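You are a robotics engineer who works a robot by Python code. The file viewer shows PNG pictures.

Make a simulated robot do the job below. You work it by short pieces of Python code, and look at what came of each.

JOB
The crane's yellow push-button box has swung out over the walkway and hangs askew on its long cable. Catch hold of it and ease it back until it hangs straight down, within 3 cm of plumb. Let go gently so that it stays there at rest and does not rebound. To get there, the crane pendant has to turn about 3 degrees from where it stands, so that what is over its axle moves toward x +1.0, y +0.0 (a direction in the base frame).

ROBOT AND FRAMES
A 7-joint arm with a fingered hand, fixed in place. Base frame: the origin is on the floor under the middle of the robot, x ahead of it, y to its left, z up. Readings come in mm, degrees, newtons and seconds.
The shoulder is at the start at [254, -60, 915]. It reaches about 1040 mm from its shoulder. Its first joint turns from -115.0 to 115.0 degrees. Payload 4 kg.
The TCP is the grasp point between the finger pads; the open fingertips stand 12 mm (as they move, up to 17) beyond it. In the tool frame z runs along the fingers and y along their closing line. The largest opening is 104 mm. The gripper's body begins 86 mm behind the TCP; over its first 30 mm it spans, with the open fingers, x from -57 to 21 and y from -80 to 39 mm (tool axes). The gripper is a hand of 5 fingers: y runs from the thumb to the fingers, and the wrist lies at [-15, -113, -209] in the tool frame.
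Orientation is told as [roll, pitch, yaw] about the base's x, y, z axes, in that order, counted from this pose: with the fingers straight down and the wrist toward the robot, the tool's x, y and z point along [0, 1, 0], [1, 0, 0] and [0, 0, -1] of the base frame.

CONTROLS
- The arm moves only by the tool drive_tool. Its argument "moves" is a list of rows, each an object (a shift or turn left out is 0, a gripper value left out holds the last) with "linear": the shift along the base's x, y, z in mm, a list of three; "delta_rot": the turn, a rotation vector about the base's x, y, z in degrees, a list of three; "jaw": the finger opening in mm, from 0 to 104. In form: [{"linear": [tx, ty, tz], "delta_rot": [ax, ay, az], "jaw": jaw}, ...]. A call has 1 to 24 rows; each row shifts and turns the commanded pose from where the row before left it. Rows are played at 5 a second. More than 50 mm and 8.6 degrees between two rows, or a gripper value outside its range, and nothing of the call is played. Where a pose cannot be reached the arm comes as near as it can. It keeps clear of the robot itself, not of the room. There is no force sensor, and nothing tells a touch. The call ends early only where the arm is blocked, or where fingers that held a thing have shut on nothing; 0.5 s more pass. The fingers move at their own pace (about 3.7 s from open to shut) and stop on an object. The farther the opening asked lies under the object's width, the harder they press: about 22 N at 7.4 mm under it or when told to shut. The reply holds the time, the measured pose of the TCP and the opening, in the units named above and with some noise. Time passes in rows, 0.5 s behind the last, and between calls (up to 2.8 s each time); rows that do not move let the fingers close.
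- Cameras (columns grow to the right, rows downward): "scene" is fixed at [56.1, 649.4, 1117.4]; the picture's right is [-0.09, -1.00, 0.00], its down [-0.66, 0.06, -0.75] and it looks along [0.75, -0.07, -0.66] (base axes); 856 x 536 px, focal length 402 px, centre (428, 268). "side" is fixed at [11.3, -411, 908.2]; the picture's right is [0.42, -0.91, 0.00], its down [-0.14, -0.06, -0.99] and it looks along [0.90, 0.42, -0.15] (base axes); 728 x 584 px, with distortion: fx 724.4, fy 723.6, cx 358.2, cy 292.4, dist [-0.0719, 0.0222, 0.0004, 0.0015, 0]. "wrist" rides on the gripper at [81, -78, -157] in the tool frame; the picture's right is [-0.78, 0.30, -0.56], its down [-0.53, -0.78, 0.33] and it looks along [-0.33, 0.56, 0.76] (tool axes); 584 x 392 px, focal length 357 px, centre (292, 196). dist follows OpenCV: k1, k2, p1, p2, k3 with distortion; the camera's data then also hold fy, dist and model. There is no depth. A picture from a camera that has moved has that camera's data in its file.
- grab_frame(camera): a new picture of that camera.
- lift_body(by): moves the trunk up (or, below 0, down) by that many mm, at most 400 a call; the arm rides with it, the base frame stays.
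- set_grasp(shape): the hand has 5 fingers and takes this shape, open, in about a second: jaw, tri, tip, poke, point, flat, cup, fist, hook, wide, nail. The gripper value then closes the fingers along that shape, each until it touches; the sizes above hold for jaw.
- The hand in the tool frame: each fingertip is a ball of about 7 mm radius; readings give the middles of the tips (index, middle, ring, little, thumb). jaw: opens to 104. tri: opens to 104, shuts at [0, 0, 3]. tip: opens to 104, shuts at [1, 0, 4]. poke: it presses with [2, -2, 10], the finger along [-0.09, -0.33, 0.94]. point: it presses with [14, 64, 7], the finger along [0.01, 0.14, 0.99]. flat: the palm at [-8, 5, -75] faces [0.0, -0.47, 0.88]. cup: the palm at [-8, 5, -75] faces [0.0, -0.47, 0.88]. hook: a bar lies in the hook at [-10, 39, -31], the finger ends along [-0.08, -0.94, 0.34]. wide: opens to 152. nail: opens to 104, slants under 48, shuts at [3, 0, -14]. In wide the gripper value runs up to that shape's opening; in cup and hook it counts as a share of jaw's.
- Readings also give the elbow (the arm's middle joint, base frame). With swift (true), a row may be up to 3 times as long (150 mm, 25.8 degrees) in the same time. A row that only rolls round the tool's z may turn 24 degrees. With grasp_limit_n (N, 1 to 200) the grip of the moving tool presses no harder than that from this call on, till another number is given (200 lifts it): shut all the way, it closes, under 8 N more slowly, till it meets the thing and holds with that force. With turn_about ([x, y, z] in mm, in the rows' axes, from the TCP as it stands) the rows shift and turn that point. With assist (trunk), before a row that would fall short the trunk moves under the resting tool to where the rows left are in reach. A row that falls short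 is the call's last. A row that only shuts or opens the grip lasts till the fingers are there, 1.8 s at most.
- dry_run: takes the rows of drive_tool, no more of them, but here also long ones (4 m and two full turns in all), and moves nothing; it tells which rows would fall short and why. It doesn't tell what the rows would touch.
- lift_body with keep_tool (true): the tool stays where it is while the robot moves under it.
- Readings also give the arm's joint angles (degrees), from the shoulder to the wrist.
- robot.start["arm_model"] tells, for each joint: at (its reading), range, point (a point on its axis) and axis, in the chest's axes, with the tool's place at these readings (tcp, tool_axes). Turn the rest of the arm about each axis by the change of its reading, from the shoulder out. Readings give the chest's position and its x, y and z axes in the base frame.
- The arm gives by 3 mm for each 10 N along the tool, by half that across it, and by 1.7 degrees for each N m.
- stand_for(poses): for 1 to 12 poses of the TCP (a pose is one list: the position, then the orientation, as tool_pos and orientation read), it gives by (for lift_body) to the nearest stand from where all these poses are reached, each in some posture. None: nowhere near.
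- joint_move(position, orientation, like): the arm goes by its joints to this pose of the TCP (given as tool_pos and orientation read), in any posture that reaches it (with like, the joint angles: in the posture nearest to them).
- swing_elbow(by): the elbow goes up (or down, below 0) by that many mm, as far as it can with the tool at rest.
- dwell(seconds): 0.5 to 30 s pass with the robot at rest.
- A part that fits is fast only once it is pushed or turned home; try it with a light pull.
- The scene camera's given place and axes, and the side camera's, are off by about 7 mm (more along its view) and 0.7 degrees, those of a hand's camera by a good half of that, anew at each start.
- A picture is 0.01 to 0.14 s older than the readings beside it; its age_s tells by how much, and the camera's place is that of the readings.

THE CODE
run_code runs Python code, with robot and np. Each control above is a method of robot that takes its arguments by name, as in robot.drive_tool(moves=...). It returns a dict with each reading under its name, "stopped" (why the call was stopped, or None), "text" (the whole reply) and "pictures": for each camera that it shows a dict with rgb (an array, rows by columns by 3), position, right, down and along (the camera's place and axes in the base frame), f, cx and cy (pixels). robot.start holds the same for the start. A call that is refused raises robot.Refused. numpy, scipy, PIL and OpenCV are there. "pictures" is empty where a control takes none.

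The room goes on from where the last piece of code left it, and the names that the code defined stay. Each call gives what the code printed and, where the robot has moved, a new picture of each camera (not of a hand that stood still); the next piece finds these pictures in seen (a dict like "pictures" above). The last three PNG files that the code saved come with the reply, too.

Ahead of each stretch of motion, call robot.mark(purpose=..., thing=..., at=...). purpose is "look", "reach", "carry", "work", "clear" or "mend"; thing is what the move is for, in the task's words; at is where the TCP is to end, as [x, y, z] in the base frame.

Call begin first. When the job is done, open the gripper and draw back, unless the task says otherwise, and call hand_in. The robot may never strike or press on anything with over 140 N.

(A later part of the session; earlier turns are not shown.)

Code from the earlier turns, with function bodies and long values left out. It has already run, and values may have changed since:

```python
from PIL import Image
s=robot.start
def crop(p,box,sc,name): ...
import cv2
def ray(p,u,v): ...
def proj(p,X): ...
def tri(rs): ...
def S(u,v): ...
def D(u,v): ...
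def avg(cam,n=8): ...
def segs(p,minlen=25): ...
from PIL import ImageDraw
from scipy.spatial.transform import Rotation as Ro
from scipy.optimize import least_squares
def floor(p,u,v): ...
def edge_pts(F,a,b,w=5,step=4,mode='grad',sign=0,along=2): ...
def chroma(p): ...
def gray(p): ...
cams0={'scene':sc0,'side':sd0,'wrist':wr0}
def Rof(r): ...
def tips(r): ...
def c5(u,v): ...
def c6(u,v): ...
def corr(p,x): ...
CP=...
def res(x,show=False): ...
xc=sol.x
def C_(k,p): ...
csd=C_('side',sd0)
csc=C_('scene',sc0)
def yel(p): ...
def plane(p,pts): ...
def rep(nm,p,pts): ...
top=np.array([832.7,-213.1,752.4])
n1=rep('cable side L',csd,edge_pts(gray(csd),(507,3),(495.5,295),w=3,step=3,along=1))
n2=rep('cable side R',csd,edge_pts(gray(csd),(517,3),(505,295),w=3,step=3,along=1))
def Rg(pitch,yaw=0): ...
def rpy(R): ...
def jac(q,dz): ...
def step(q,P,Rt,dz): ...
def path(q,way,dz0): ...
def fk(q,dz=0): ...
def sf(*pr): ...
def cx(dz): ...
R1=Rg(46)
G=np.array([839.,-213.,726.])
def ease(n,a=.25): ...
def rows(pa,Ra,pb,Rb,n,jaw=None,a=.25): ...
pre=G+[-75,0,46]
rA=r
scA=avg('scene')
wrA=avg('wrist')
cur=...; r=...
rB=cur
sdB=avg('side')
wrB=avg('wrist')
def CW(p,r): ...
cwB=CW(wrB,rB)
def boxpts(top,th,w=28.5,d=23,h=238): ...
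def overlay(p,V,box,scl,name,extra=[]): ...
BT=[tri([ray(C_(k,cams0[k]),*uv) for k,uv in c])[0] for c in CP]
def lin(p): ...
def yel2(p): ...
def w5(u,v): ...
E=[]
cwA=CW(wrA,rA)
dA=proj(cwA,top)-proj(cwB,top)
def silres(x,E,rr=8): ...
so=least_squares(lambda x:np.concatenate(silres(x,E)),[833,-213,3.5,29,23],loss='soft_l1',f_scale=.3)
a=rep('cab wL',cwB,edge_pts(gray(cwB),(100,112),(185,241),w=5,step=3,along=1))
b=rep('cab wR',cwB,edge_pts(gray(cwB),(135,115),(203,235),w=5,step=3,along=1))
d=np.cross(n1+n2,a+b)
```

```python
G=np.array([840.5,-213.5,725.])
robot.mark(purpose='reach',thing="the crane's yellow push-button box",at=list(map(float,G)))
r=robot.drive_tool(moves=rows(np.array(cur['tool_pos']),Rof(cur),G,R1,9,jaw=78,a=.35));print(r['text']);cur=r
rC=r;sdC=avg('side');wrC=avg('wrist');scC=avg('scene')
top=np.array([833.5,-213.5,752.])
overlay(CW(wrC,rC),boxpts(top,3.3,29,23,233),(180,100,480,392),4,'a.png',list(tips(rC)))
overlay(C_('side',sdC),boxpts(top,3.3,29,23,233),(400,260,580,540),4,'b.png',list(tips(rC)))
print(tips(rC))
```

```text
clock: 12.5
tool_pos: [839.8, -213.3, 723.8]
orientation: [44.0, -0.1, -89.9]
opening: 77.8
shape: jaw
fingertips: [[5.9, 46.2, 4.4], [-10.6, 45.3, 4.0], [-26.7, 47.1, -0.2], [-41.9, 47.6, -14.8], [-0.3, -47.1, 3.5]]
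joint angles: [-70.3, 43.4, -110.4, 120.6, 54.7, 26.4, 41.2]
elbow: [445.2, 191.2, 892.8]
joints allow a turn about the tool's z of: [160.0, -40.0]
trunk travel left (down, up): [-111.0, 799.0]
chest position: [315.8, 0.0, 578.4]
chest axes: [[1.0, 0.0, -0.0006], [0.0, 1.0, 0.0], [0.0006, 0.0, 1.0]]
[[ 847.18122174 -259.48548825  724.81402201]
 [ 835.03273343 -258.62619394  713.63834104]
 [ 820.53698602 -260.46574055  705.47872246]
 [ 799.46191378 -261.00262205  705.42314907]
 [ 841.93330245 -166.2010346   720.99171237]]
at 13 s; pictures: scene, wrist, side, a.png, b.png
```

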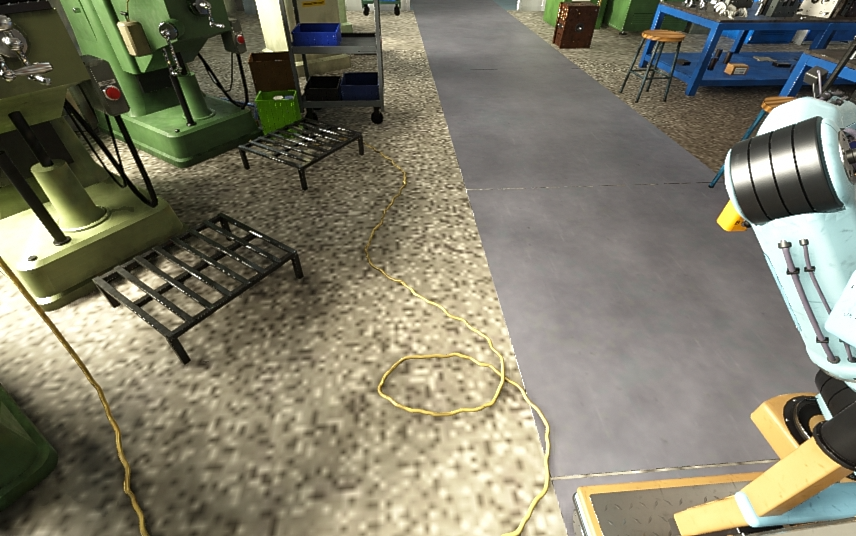

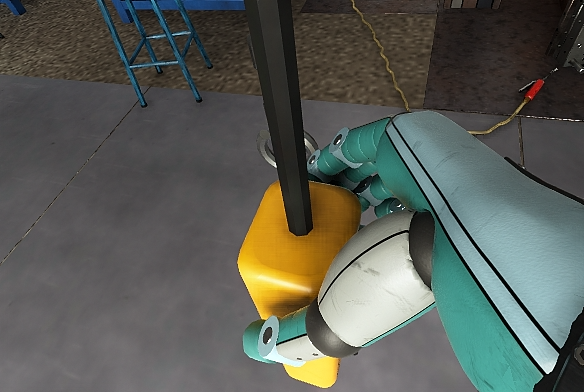

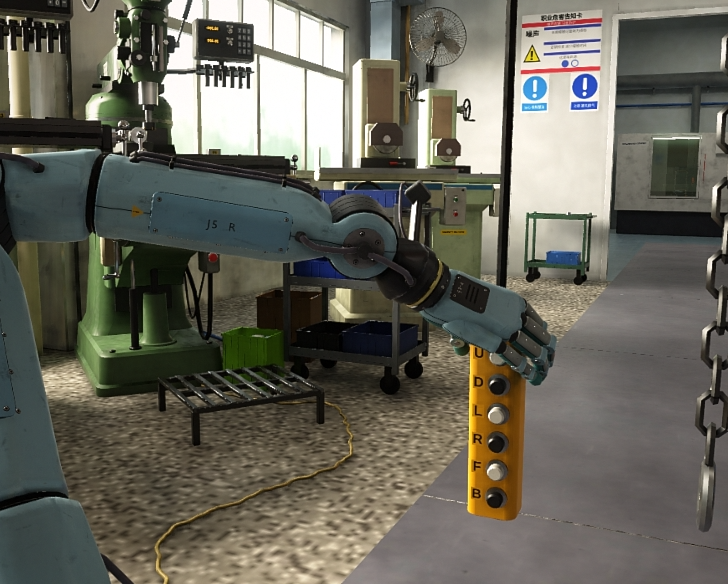

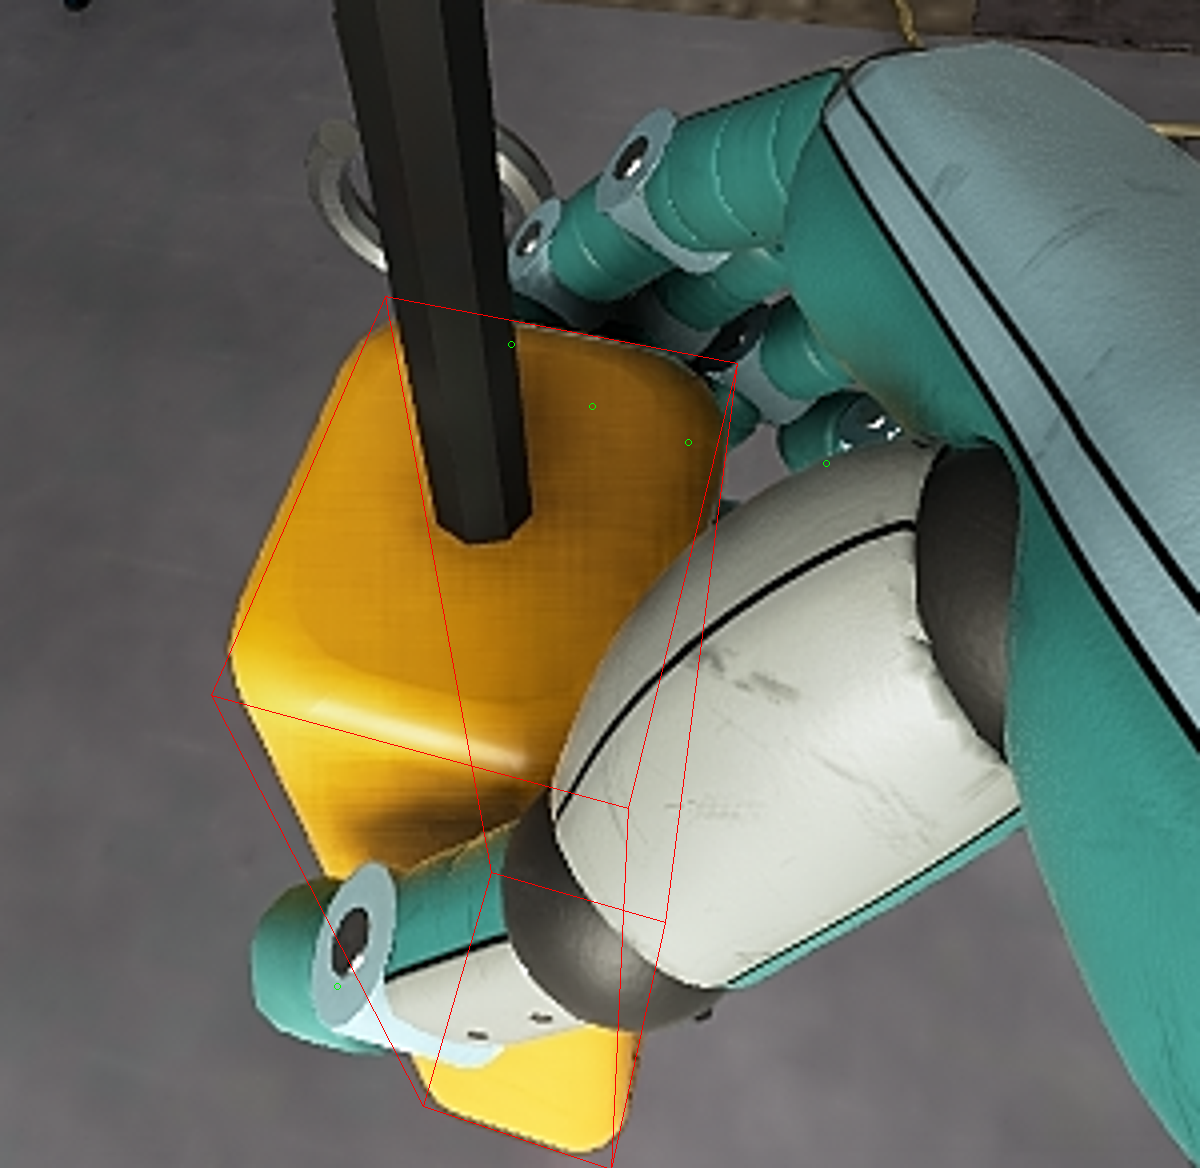

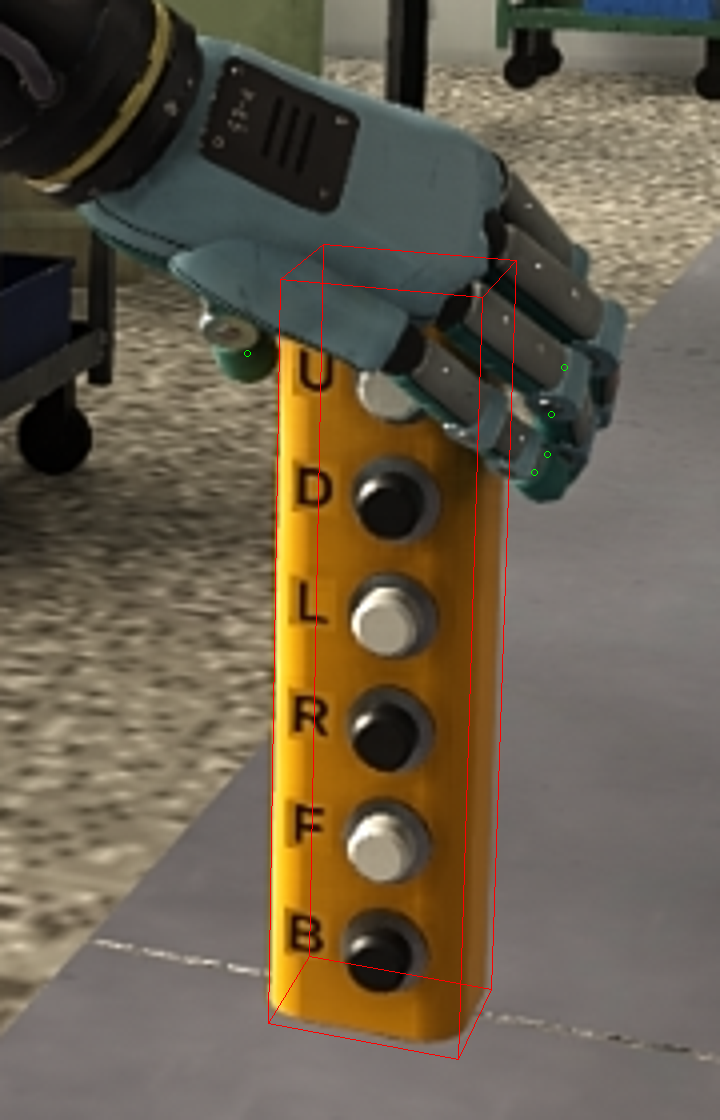

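```python
r=robot.drive_tool(moves=[dict(jaw=52)],grasp_limit_n=14);print(r['text']);cur=r
rD=r;sdD=avg('side');wrD=avg('wrist')
print(tips(rD))
crop(sdD,(400,260,580,540),4,'b.png')
```

```text
clock: 14.2
tool_pos: [839.7, -213.1, 723.5]
orientation: [44.0, -0.1, -89.8]
opening: 53.8
shape: jaw
fingertips: [[5.9, 31.9, 3.4], [-11.4, 34.5, 3.9], [-26.8, 33.4, 0.0], [-42.4, 29.8, -12.8], [0.7, -36.7, 3.2]]
joint angles: [-70.3, 43.4, -110.4, 120.7, 54.7, 26.3, 41.1]
elbow: [442.7, 193.3, 894.5]
joints allow a turn about the tool's z of: [160.0, -40.0]
trunk travel left (down, up): [-111.0, 799.0]
chest position: [315.8, 0.0, 578.4]
chest axes: [[1.0, 0.0, -0.0006], [0.0, 1.0, -0.0001], [0.0006, 0.0001, 1.0]]
[[ 846.41724458 -244.97381349  725.20840252]
 [ 834.32922    -247.63762322  712.83569952]
 [ 820.5385118  -246.5995318   704.94147799]
 [ 800.41274991 -243.07261117  703.30607616]
 [ 842.29833238 -176.39393126  721.62032271]]
at 14 s; pictures: scene, wrist, side, b.png
```

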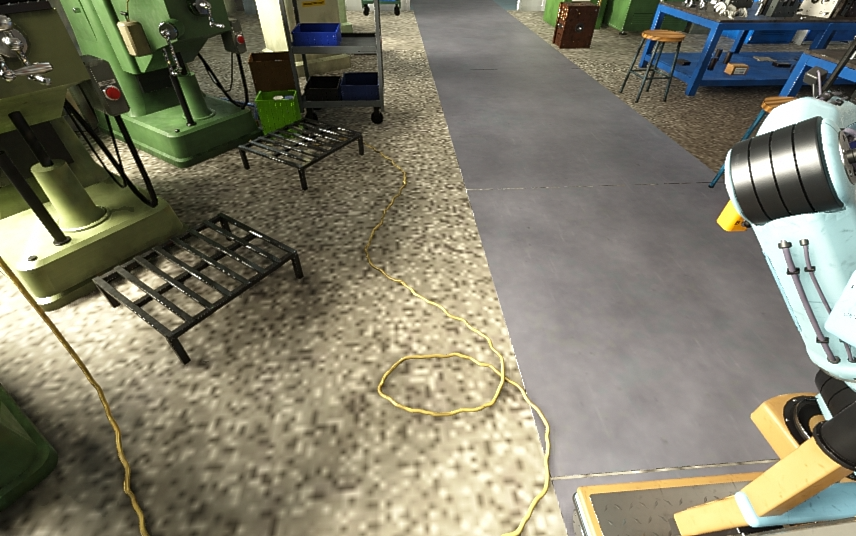

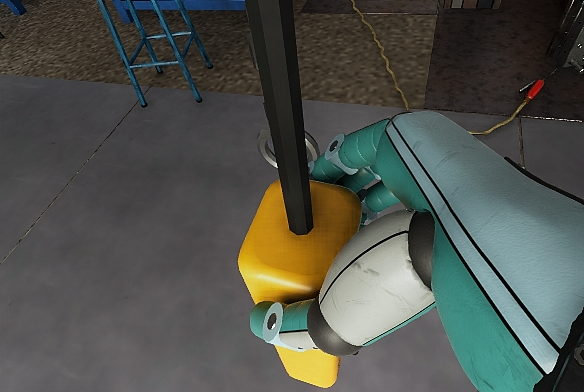

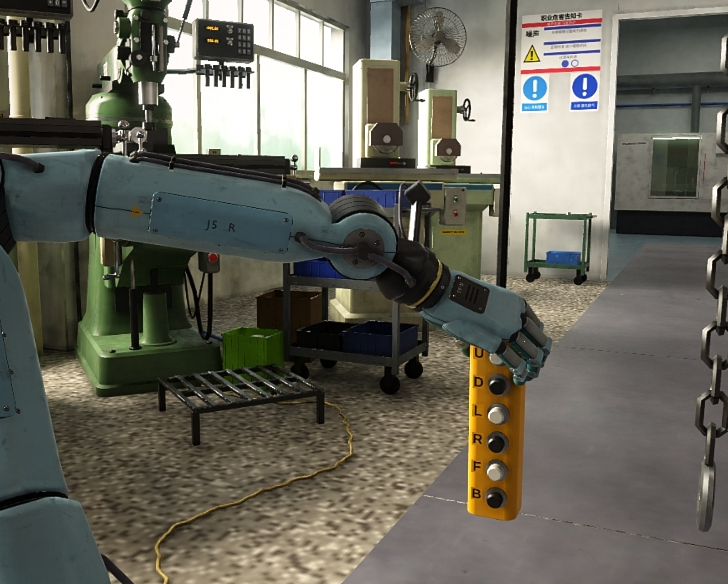

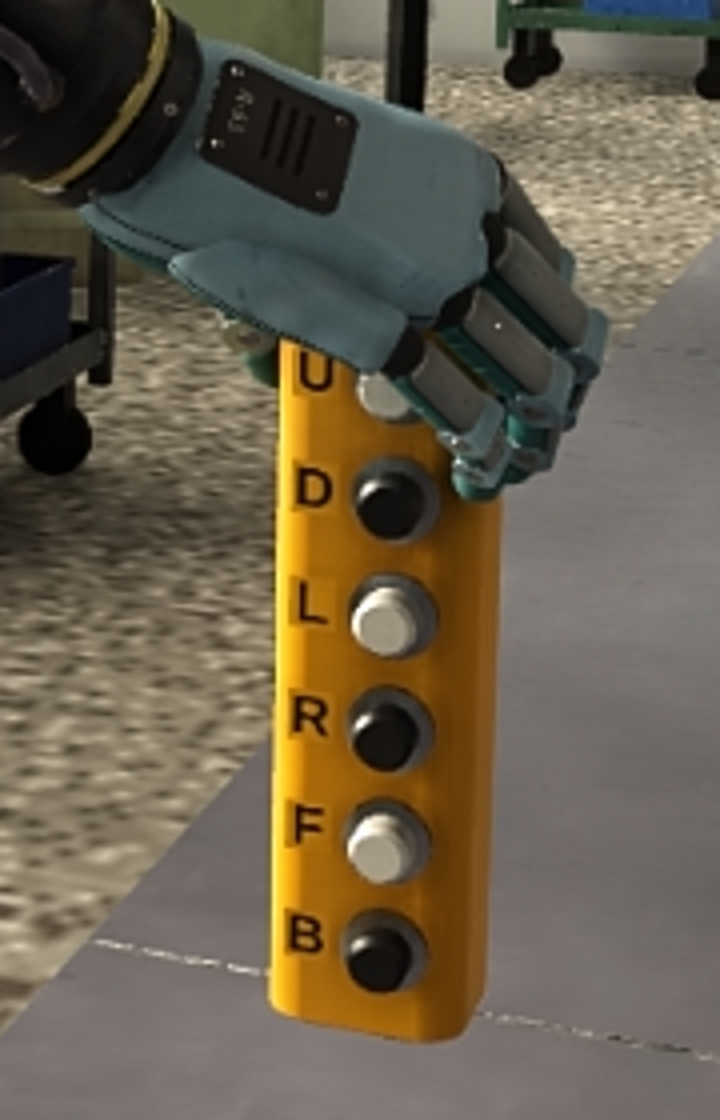

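```python
robot.mark(purpose='work',thing="the crane's yellow push-button box",at=[760.,-213.5,721.])
pa=np.array(cur['tool_pos']);I=np.eye(3)
r=robot.drive_tool(moves=rows(pa,I,pa+[-80,0,-3.3],Ro.from_euler('y',1.8,degrees=True).as_matrix(),12,a=.3));print(r['text']);cur=r
rE=r;sdE=avg('side');wrE=avg('wrist');scE=avg('scene')
print(tips(rE))
crop(sdE,(430,270,610,570),4,'b.png')
```

```text
clock: 17.2
tool_pos: [760.6, -212.7, 722.4]
orientation: [42.4, -0.4, -89.8]
opening: 54.4
shape: jaw
fingertips: [[5.9, 31.9, 3.4], [-11.4, 34.5, 3.9], [-27.7, 34.1, 0.0], [-42.4, 29.8, -12.8], [0.7, -36.7, 3.2]]
joint angles: [-82.0, 42.8, -123.5, 130.2, 52.6, 26.6, 35.1]
elbow: [387.1, 208.1, 902.1]
joints allow a turn about the tool's z of: [170.0, -20.0]
trunk travel left (down, up): [-111.0, 799.0]
chest position: [315.8, 0.1, 578.4]
chest axes: [[1.0, 0.0, -0.0005], [0.0, 1.0, -0.0001], [0.0005, 0.0001, 1.0]]
[[ 767.36078742 -244.56557125  724.09030237]
 [ 754.93210574 -247.29292579  712.07408794]
 [ 740.26439517 -247.0007597   703.96034001]
 [ 720.76315159 -242.77212226  703.47031507]
 [ 763.14661238 -176.00498334  720.25278841]]
at 17 s; pictures: scene, wrist, side, b.png
```

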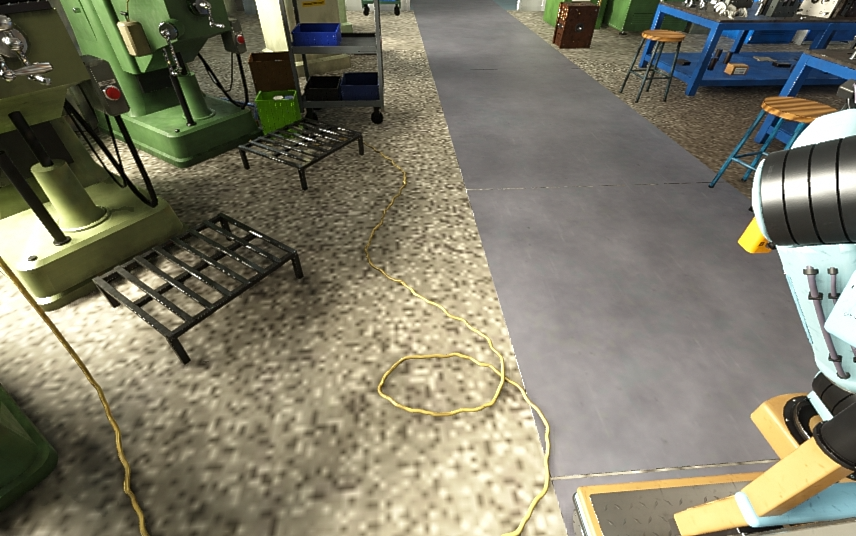

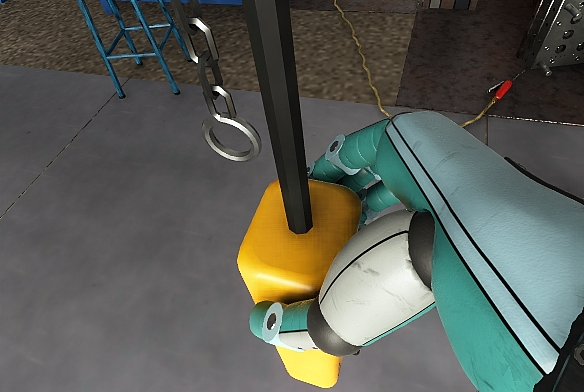

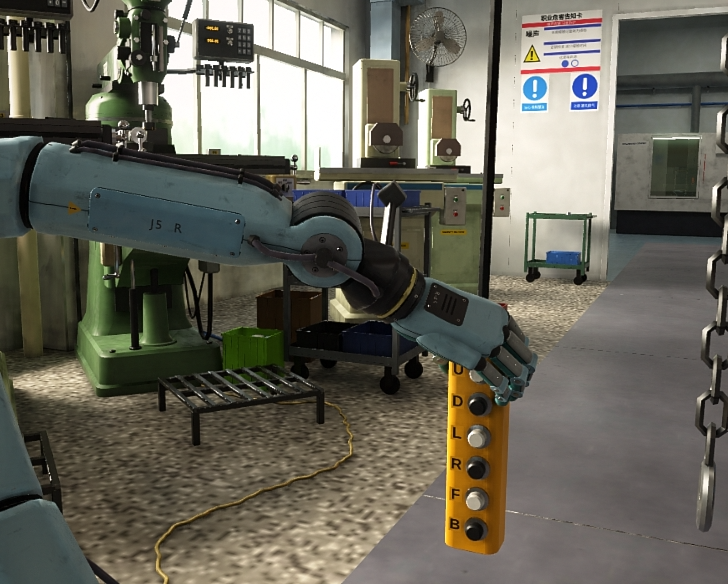

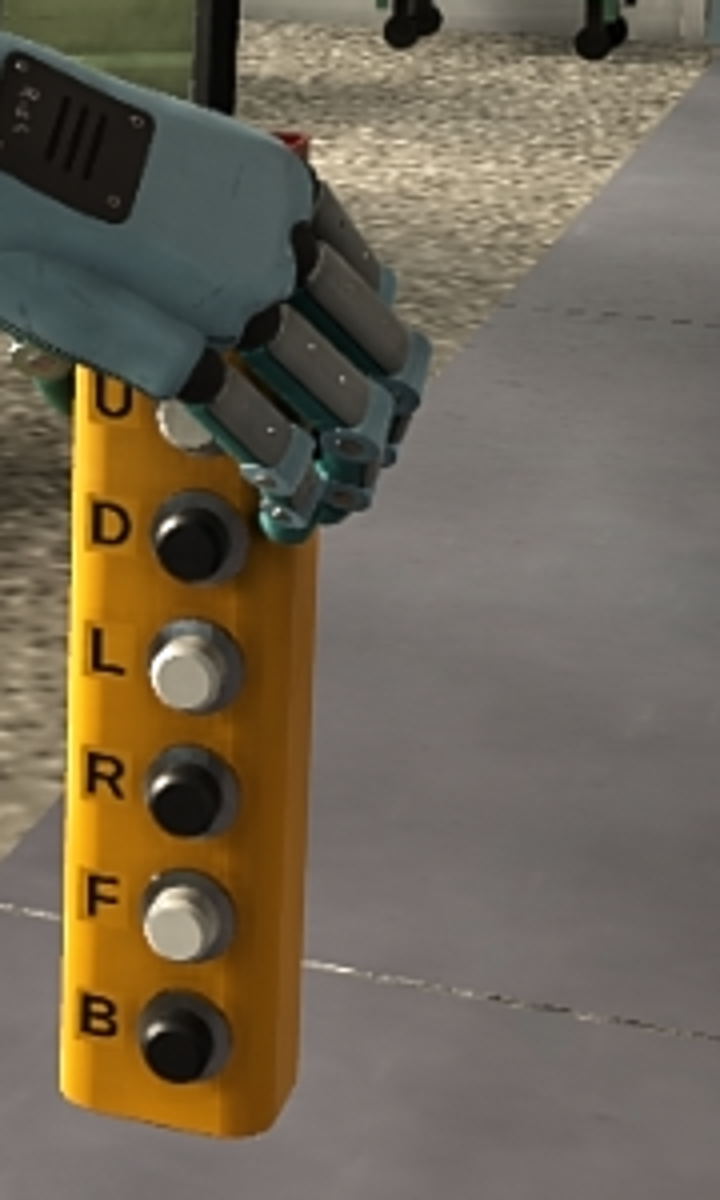

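```python
cD=C_('side',sdD);cE=C_('side',sdE)
def refit(p,F,a,b,w0=5,sign=0):
    pts=edge_pts(F,a,b,w=w0,step=2,along=1,sign=sign)
    vx,vy,x0,y0=cv2.fitLine(pts.astype(np.float32),cv2.DIST_HUBER,0,.01,.01).ravel()
    f=lambda q:np.array([x0,y0])+np.array([vx,vy])*((np.array(q)-[x0,y0])@[vx,vy])
    return edge_pts(F,f(a),f(b),w=2.5,step=1,along=1,sign=sign)
def xline(p,n,yf):
    # x(z) of the line in plane n whose y(z) is known
    o=p['position'];return lambda z:o[0]-(n[1]*(yf(z)-o[1])+n[2]*(z-o[2]))/n[0]
ycab=lambda z:-213.5-np.radians(1.0)*(z-752)
aD=rep('D cabL',cD,refit(cD,gray(cD),(507,3),(497,270),sign=1));bD=rep('D cabR',cD,refit(cD,gray(cD),(517,3),(506,270),sign=-1))
aE=rep('E cabL',cE,refit(cE,gray(cE),(491,3),(479,280),sign=1));bE=rep('E cabR',cE,refit(cE,gray(cE),(502,3),(489,280),sign=-1))
fD=xline(cD,aD+bD,ycab);fE=xline(cE,aE+bE,ycab)
for f in(fD,fE):print(f(723),np.degrees((f(723)-f(1123))/400))
dx=fD(723)-fE(723);dth=((fD(723)-fD(1123))-(fE(723)-fE(1123)))/400;print('dx',dx,'dth',np.degrees(dth),'L',dx/dth)
rep('D boxL',cD,refit(cD,gray(cD),(469.5,365),(467.3,505),3));rep('D boxR',cD,refit(cD,gray(cD),(525,395),(520.8,505),3))
rep('E boxL',cE,refit(cE,gray(cE),(448,385),(445,538),3));rep('E boxR',cE,refit(cE,gray(cE),(509,412),(504,535),3))
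for nm,w_,r_ in(('C',wrC,rC),('D',wrD,rD),('E',wrE,rE)):
    c=CW(w_,r_)
    a=rep(nm+' wcabL',c,refit(c,gray(c),(264,105),(288,225),6));b=rep(nm+' wcabR',c,refit(c,gray(c),(301,105),(311,222),6))
    d=np.array([0,-np.radians(1),1]);n=a+b;print('   cable lean',np.degrees((n@d)/n[0]))
```

```text
D cabL lean -1.99 rms 0.11 257 n [ 0.2381 -0.9712 -0.0083]
D cabR lean -2.27 rms 0.12 267 n [ 0.2248 -0.9744 -0.0089]
E cabL lean 1.03 rms 0.99 278 n [ 0.257  -0.9664  0.0046]
E cabR lean -3.75 rms 0.12 269 n [ 0.2458 -0.9692 -0.0161]
830.5671866769545 2.0809936547551398
764.3567781337358 2.538951441705092
dx 66.2104085432187 dth -0.45795778694995215 L -8283.682639461138
D boxL lean 3.43 rms 0.15 140 n [ 0.2744 -0.9615  0.0164]
D boxR lean 3.31 rms 0.1 111 n [ 0.198  -0.9801  0.0114]
E boxL lean 1.16 rms 0.13 154 n [ 0.3    -0.9539  0.0061]
E boxR lean 1.41 rms 0.11 124 n [ 0.2168 -0.9762  0.0054]
C wcabL lean 2.45 rms 0.11 106 n [0.8865 0.4612 0.0379]
C wcabR lean 2.41 rms 0.13 107 n [0.9373 0.3463 0.0395]
   cable lean 1.9897969563149864
D wcabL lean 2.42 rms 0.11 101 n [0.8879 0.4586 0.0376]
D wcabR lean 2.4 rms 0.13 109 n [0.9383 0.3435 0.0393]
   cable lean 1.973676286502502
E wcabL lean 0.49 rms 0.06 118 n [0.8835 0.4683 0.0076]
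E wcabR lean 0.39 rms 0.11 118 n [0.9344 0.3563 0.0064]
   cable lean -0.011180977624191698
at 17 s; pictures: none, as the robot has not moved
```

```python
ycR=lambda z:ycab(z)-6.0
fD=xline(cD,bD,ycR);fE=xline(cE,bE,ycR)
for f in(fD,fE):print(f(723),np.degrees((f(723)-f(1123))/400))
dx=fD(723)-fE(723);dth=((fD(723)-fD(1123))-(fE(723)-fE(1123)))/400;print('dx',dx,'dth',np.degrees(dth),'L',dx/dth)
for L in(dx/dth,79/np.radians(1.98)):print(L,'total',L*np.radians(3.32),'left',L*np.radians(3.32)-79)
for out in([dict(linear=[-75,0,65],delta_rot=[0,6,0])],[dict(linear=[-90,0,65],delta_rot=[0,15,0])],[dict(linear=[-95,0,70],delta_rot=[0,20,0])]):
    print(robot.dry_run(moves=[dict(linear=[-52,0,-1],delta_rot=[0,1.3,0])]+out)['text'])
```

```text
829.5999875226054 2.067355268407175
750.8167895708762 0.18989350959965204
dx 78.78319795172922 dth 1.877461758807523 L 2404.2805228932307
2404.2805228932307 total 139.3158694033118 left 60.31586940331181
2286.043728047224 total 132.46464646464645 left 53.46464646464645
would fall short: row 2 (row 2: joint 3 at its end (1 is at the shoulder); short by 8.0 mm and 0.0 degrees; the last pose is in reach with the trunk moved by 50.0 mm; with assist the robot looks for a place from which the rows are in reach)
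fingertips at the last pose, as now bent (base frame): [[640.0, -247.0, 785.0], [626.0, -248.0, 775.0], [610.0, -248.0, 769.0], [590.0, -244.0, 771.0], [635.0, -177.0, 782.0]]
every row is in reach
fingertips at the last pose, as now bent (base frame): [[625.0, -247.0, 784.0], [610.0, -248.0, 776.0], [593.0, -248.0, 773.0], [574.0, -244.0, 778.0], [619.0, -177.0, 782.0]]
every row is in reach
fingertips at the last pose, as now bent (base frame): [[620.0, -247.0, 788.0], [604.0, -248.0, 782.0], [587.0, -248.0, 780.0], [568.0, -244.0, 787.0], [614.0, -177.0, 787.0]]
at 17 s; pictures: scene, wrist, side
```

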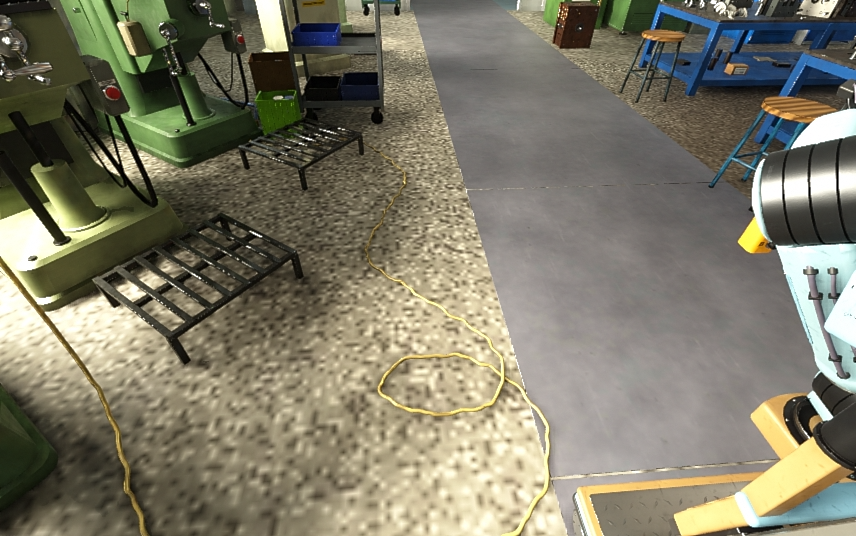

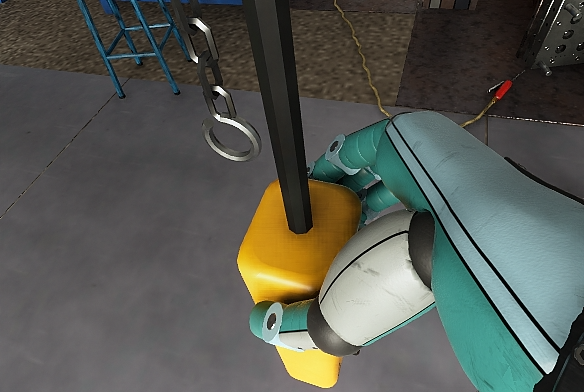

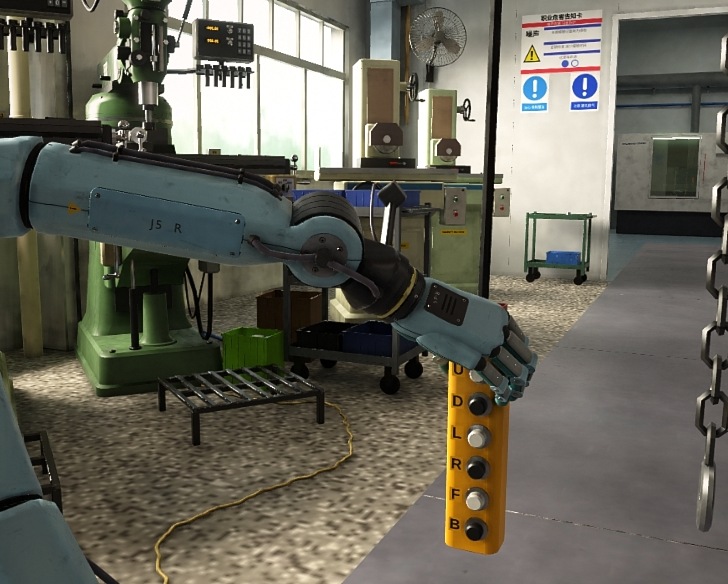

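```python
robot.mark(purpose='work',thing="the crane's yellow push-button box",at=[706.,-213.,721.])
pa=np.array(cur['tool_pos'])
r=robot.drive_tool(moves=rows(pa,I,pa+[-54.5,0,-1.0],Ro.from_euler('y',1.45,degrees=True).as_matrix(),11,a=.4));print(r['text']);cur=r
rF=r;sdF=avg('side');wrF=avg('wrist');scF=avg('scene')
def side_meas(sd_,xg,z0=670):
    c=C_('side',sd_)
    f=lambda dx,dy,z:proj(c,[xg+dx,-213.5+dy,z])
    nl=rep('boxL',c,refit(c,gray(c),f(-17,28.3,z0),f(-17,28.3,532),4));nr=rep('boxR',c,refit(c,gray(c),f(17,-28,z0),f(17,-28,532),4))
    b=rep('cabR',c,refit(c,gray(c),proj(c,[xg+6,ycR(1060),1060]),proj(c,[xg+1,ycR(810),810]),5,sign=-1))
    g=xline(c,b,ycR);print('moved',fD(723)-g(723),'turned',np.degrees(((fD(723)-fD(1123))-(g(723)-g(1123)))/400))
side_meas(sdF,701.5)
c=CW(wrF,rF)
a=rep(' wcabL',c,refit(c,gray(c),(264,105),(288,225),6));b=rep(' wcabR',c,refit(c,gray(c),(301,105),(311,222),6))
d=np.array([0,-np.radians(1),1]);n=a+b;print('   cable lean',np.degrees((n@d)/n[0]))
```

```text
clock: 20.1
tool_pos: [705.3, -212.2, 723.4]
orientation: [41.1, -0.4, -90.0]
opening: 54.1
shape: jaw
fingertips: [[5.9, 31.9, 3.4], [-11.4, 34.5, 3.9], [-27.7, 34.1, 0.0], [-42.4, 29.8, -12.8], [0.7, -36.7, 3.2]]
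joint angles: [-82.8, 49.0, -132.7, 135.5, 58.2, 34.2, 24.3]
elbow: [381.1, 237.4, 876.3]
joints allow a turn about the tool's z of: [170.0, 0.0]
trunk travel left (down, up): [-111.0, 799.0]
chest position: [315.7, 0.0, 578.6]
chest axes: [[1.0, 0.0, -0.0005], [0.0, 1.0, -0.0001], [0.0005, 0.0001, 1.0]]
boxL lean 0.09 rms 0.07 126 n [ 3.210e-01 -9.471e-01  5.000e-04]
boxR lean 0.15 rms 0.05 123 n [ 2.318e-01 -9.728e-01  6.000e-04]
cabR lean -4.88 rms 0.12 257 n [ 0.2626 -0.9647 -0.0224]
moved 133.29488326000228 turned 3.282069403638742
 wcabL lean -0.87 rms 0.07 118 n [ 0.8873  0.461  -0.0135]
 wcabR lean -0.96 rms 0.11 115 n [ 0.9371  0.3488 -0.0157]
   cable lean -1.3604381980970888
at 20 s; pictures: scene, wrist, side
```

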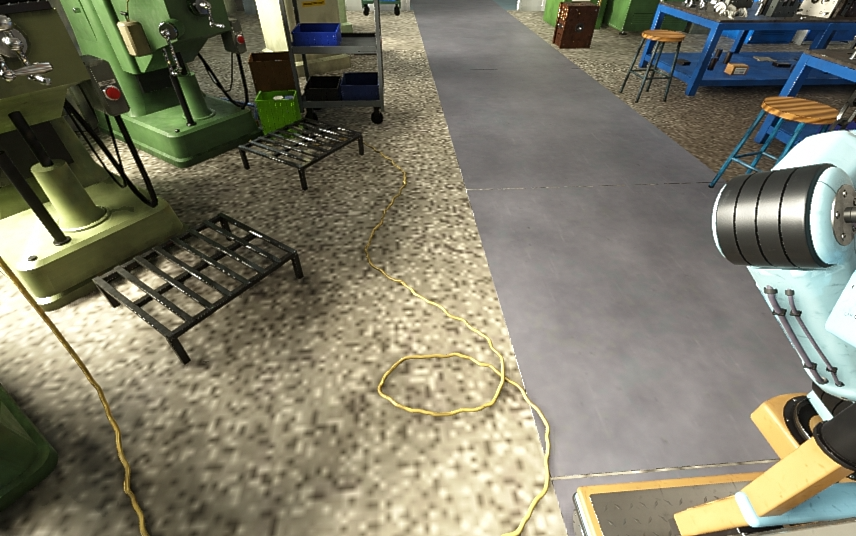

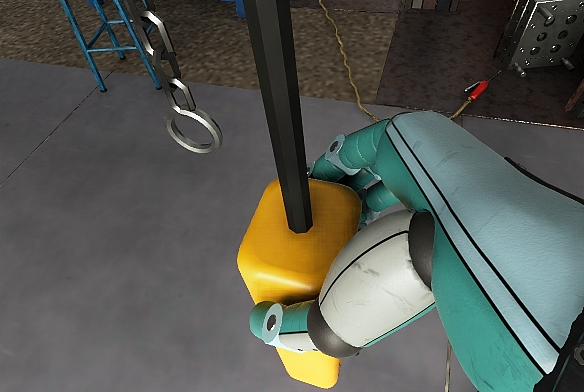

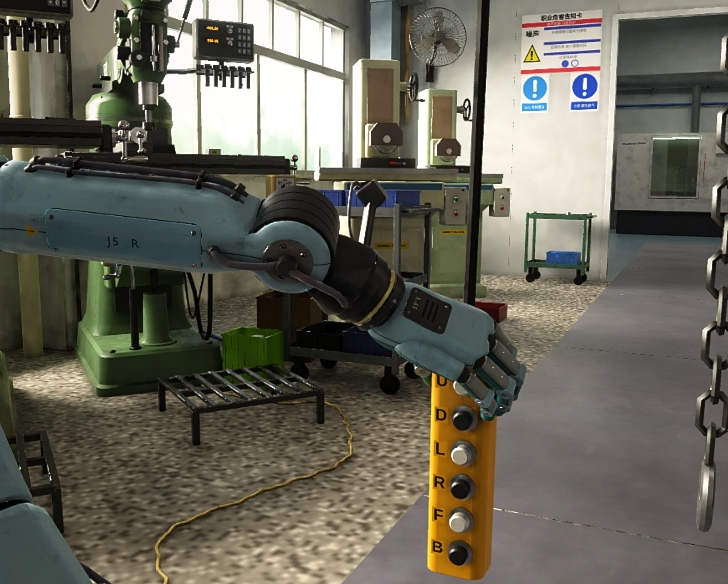

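```python
pa=np.array(cur['tool_pos']);OUT=pa+[-100,0,70]
robot.mark(purpose='clear',thing="the crane's yellow push-button box",at=list(map(float,OUT)))
r=robot.drive_tool(moves=[dict(jaw=j) for j in(56,60,64,69,75,81,87)]);print(r['text']);cur=r
rG=r;sdG=avg('side');side_meas(sdG,701.5)
pa=np.array(cur['tool_pos'])
for sh,an in(([-100,0,70],20),([-100,0,65],24),([-90,0,60],20)):
    print(sh,an,robot.dry_run(moves=rows(pa,I,pa+sh,Ro.from_euler('y',an,degrees=True).as_matrix(),9,a=.35))['text'])
```

```text
clock: 22.9
tool_pos: [705.2, -213.1, 720.4]
orientation: [40.8, -0.1, -90.0]
opening: 85.7
shape: jaw
fingertips: [[6.4, 49.4, 4.6], [-11.2, 50.6, 3.4], [-27.9, 50.9, 0.0], [-42.9, 50.6, -15.6], [-0.8, -51.6, 3.2]]
joint angles: [-82.7, 49.0, -132.5, 135.6, 58.3, 34.2, 24.4]
elbow: [381.1, 237.4, 876.3]
joints allow a turn about the tool's z of: [170.0, 0.0]
trunk travel left (down, up): [-111.0, 799.0]
chest position: [315.8, 0.0, 578.5]
chest axes: [[1.0, 0.0, -0.0006], [0.0, 1.0, -0.0001], [0.0006, 0.0001, 1.0]]
boxL lean 0.06 rms 0.06 125 n [ 3.210e-01 -9.471e-01  3.000e-04]
boxR lean 0.12 rms 0.05 122 n [ 2.318e-01 -9.728e-01  5.000e-04]
cabR lean -4.87 rms 0.12 258 n [ 0.2626 -0.9646 -0.0224]
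moved 133.43764346796752 turned 3.278803791438612
[-100, 0, 70] 20 every row is in reach
fingertips at the last pose, as now bent (base frame): [[612.0, -264.0, 788.0], [597.0, -265.0, 782.0], [579.0, -265.0, 780.0], [560.0, -265.0, 790.0], [607.0, -163.0, 787.0]]
[-100, 0, 65] 24 every row is in reach
fingertips at the last pose, as now bent (base frame): [[612.0, -264.0, 783.0], [596.0, -265.0, 778.0], [579.0, -265.0, 777.0], [560.0, -265.0, 788.0], [606.0, -163.0, 782.0]]
[-90, 0, 60] 20 every row is in reach
fingertips at the last pose, as now bent (base frame): [[623.0, -264.0, 778.0], [607.0, -265.0, 772.0], [589.0, -265.0, 770.0], [570.0, -265.0, 779.0], [617.0, -163.0, 777.0]]
at 23 s; pictures: scene, wrist, side
```

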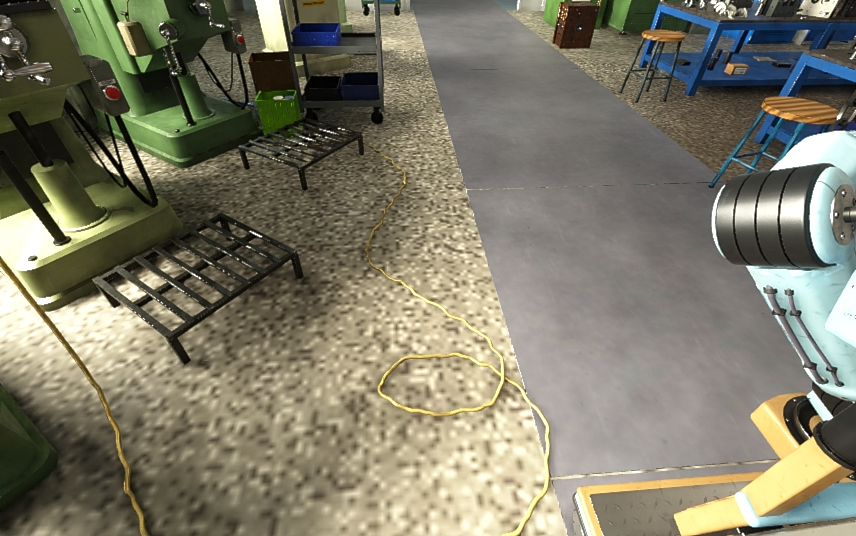

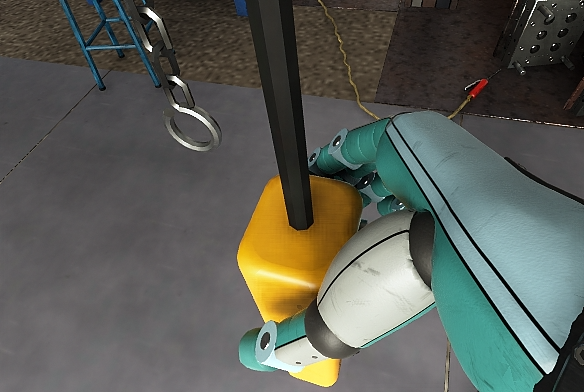

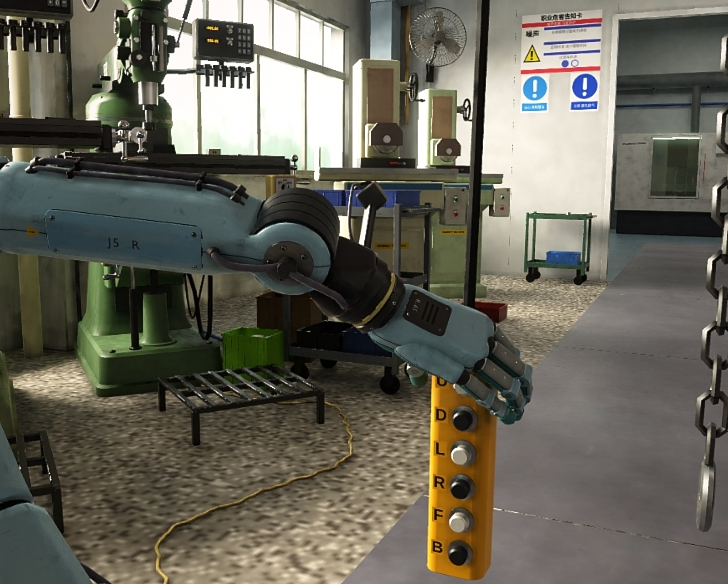

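```python
for sh,an in(([-120,0,85],28),([-110,0,75],25),([-100,0,70],20)):
    mv=rows(pa,I,pa+sh,Ro.from_euler('y',an,degrees=True).as_matrix(),10,jaw=104,a=.35)
    if robot.dry_run(moves=mv)['text'].startswith('every'):break
print(sh,an)
robot.mark(purpose='clear',thing="the crane's yellow push-button box",at=list(map(float,pa+sh)))
r=robot.drive_tool(moves=mv);print(r['text']);cur=r
rH=r;sdH=avg('side');wrH=avg('wrist');side_meas(sdH,701.5,735)
overlay(CW(wrH,rH),boxpts(np.array([701.5,-213.5,748.]),0,29,23,233),(0,0,584,392),2,'a.png')
```

```text
[-120, 0, 85] 28
clock: 25.5
tool_pos: [586.7, -215.3, 804.8]
orientation: [12.8, -0.4, -90.2]
opening: 103.0
shape: jaw
fingertips: [[5.4, 57.7, 2.6], [-10.5, 59.6, 3.4], [-28.0, 60.2, 0.1], [-43.6, 57.0, -18.8], [0.3, -59.7, 1.4]]
joint angles: [-77.6, 50.3, -146.5, 119.0, 25.0, 65.4, 22.0]
elbow: [401.4, 231.3, 874.4]
joints allow a turn about the tool's z of: [90.0, 0.0]
trunk travel left (down, up): [-111.0, 799.0]
chest position: [315.8, 0.0, 578.4]
chest axes: [[1.0, 0.0, -0.0006], [0.0, 1.0, -0.0001], [0.0006, 0.0001, 1.0]]
boxL lean -0.05 rms 0.08 187 n [ 3.208e-01 -9.472e-01 -3.000e-04]
boxR lean 0.09 rms 0.07 177 n [ 2.318e-01 -9.728e-01  4.000e-04]
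cabR lean -4.83 rms 0.13 202 n [ 0.2626 -0.9646 -0.0222]
moved 133.27027948699595 turned 3.2343450561477147
at 26 s; pictures: scene, wrist, side, a.png
```

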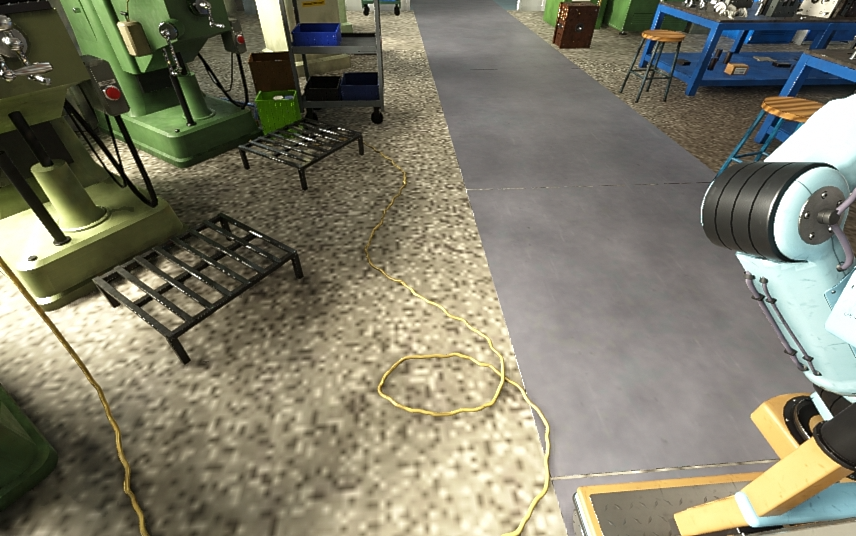

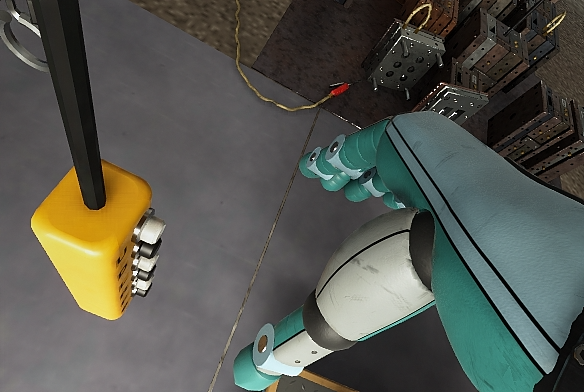

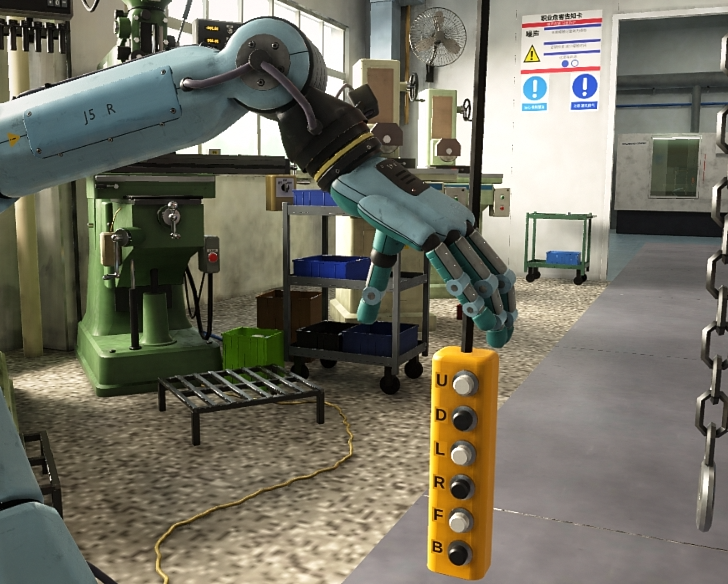

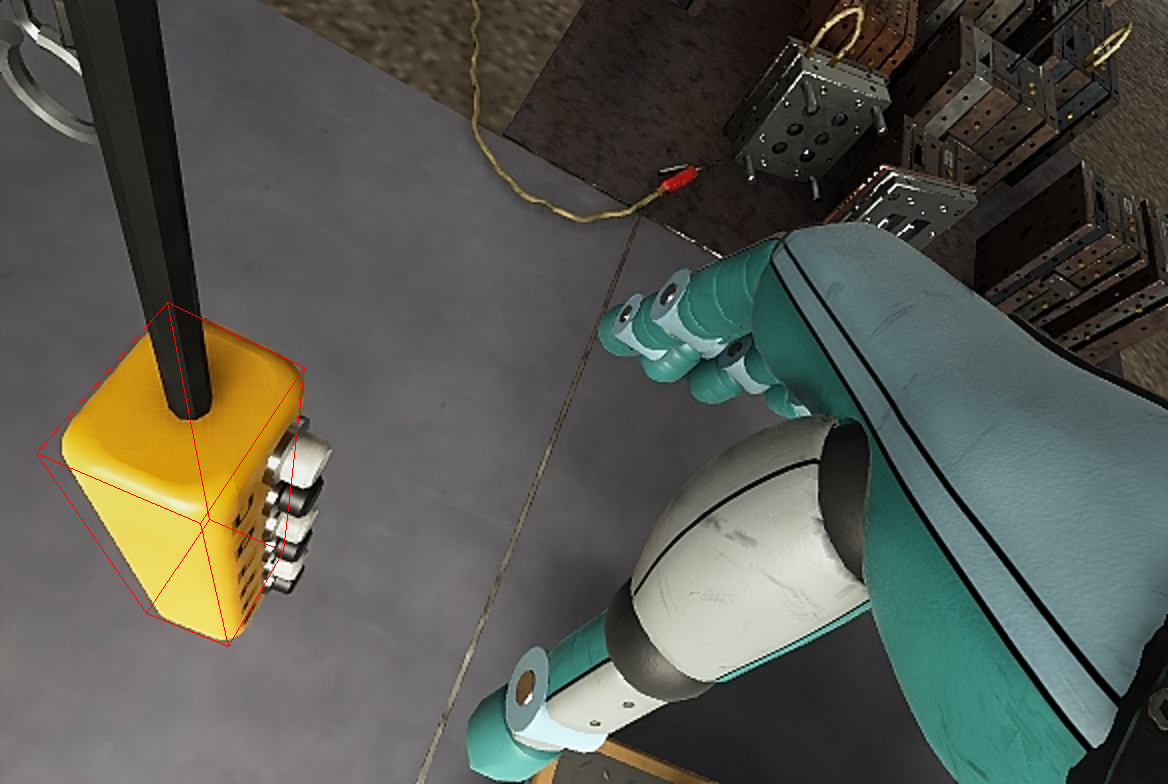

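```python
for w_ in(wrH,avg('wrist')):
    c=CW(w_,rH);n=rep('wrist back edge',c,refit(c,gray(c),(36,237),(76,302),4));print((np.array([700,-213.5,630])-c['position'])@n)
side_meas(avg('side'),701.5,735)
```

```text
wrist back edge lean -0.17 rms 0.05 77 n [ 0.5205  0.8538 -0.0015]
-32.62027141390452
wrist back edge lean -0.17 rms 0.05 77 n [ 0.5206  0.8538 -0.0015]
-32.6184292187059
boxL lean -0.06 rms 0.09 188 n [ 3.208e-01 -9.472e-01 -3.000e-04]
boxR lean 0.06 rms 0.06 178 n [ 2.317e-01 -9.728e-01  2.000e-04]
cabR lean -4.8 rms 0.13 202 n [ 0.2626 -0.9647 -0.022 ]
moved 133.1129324500315 turned 3.2008278912188675
at 26 s; pictures: none, as the robot has not moved
```

Request:
hand_in()

```text
Handed in.
```

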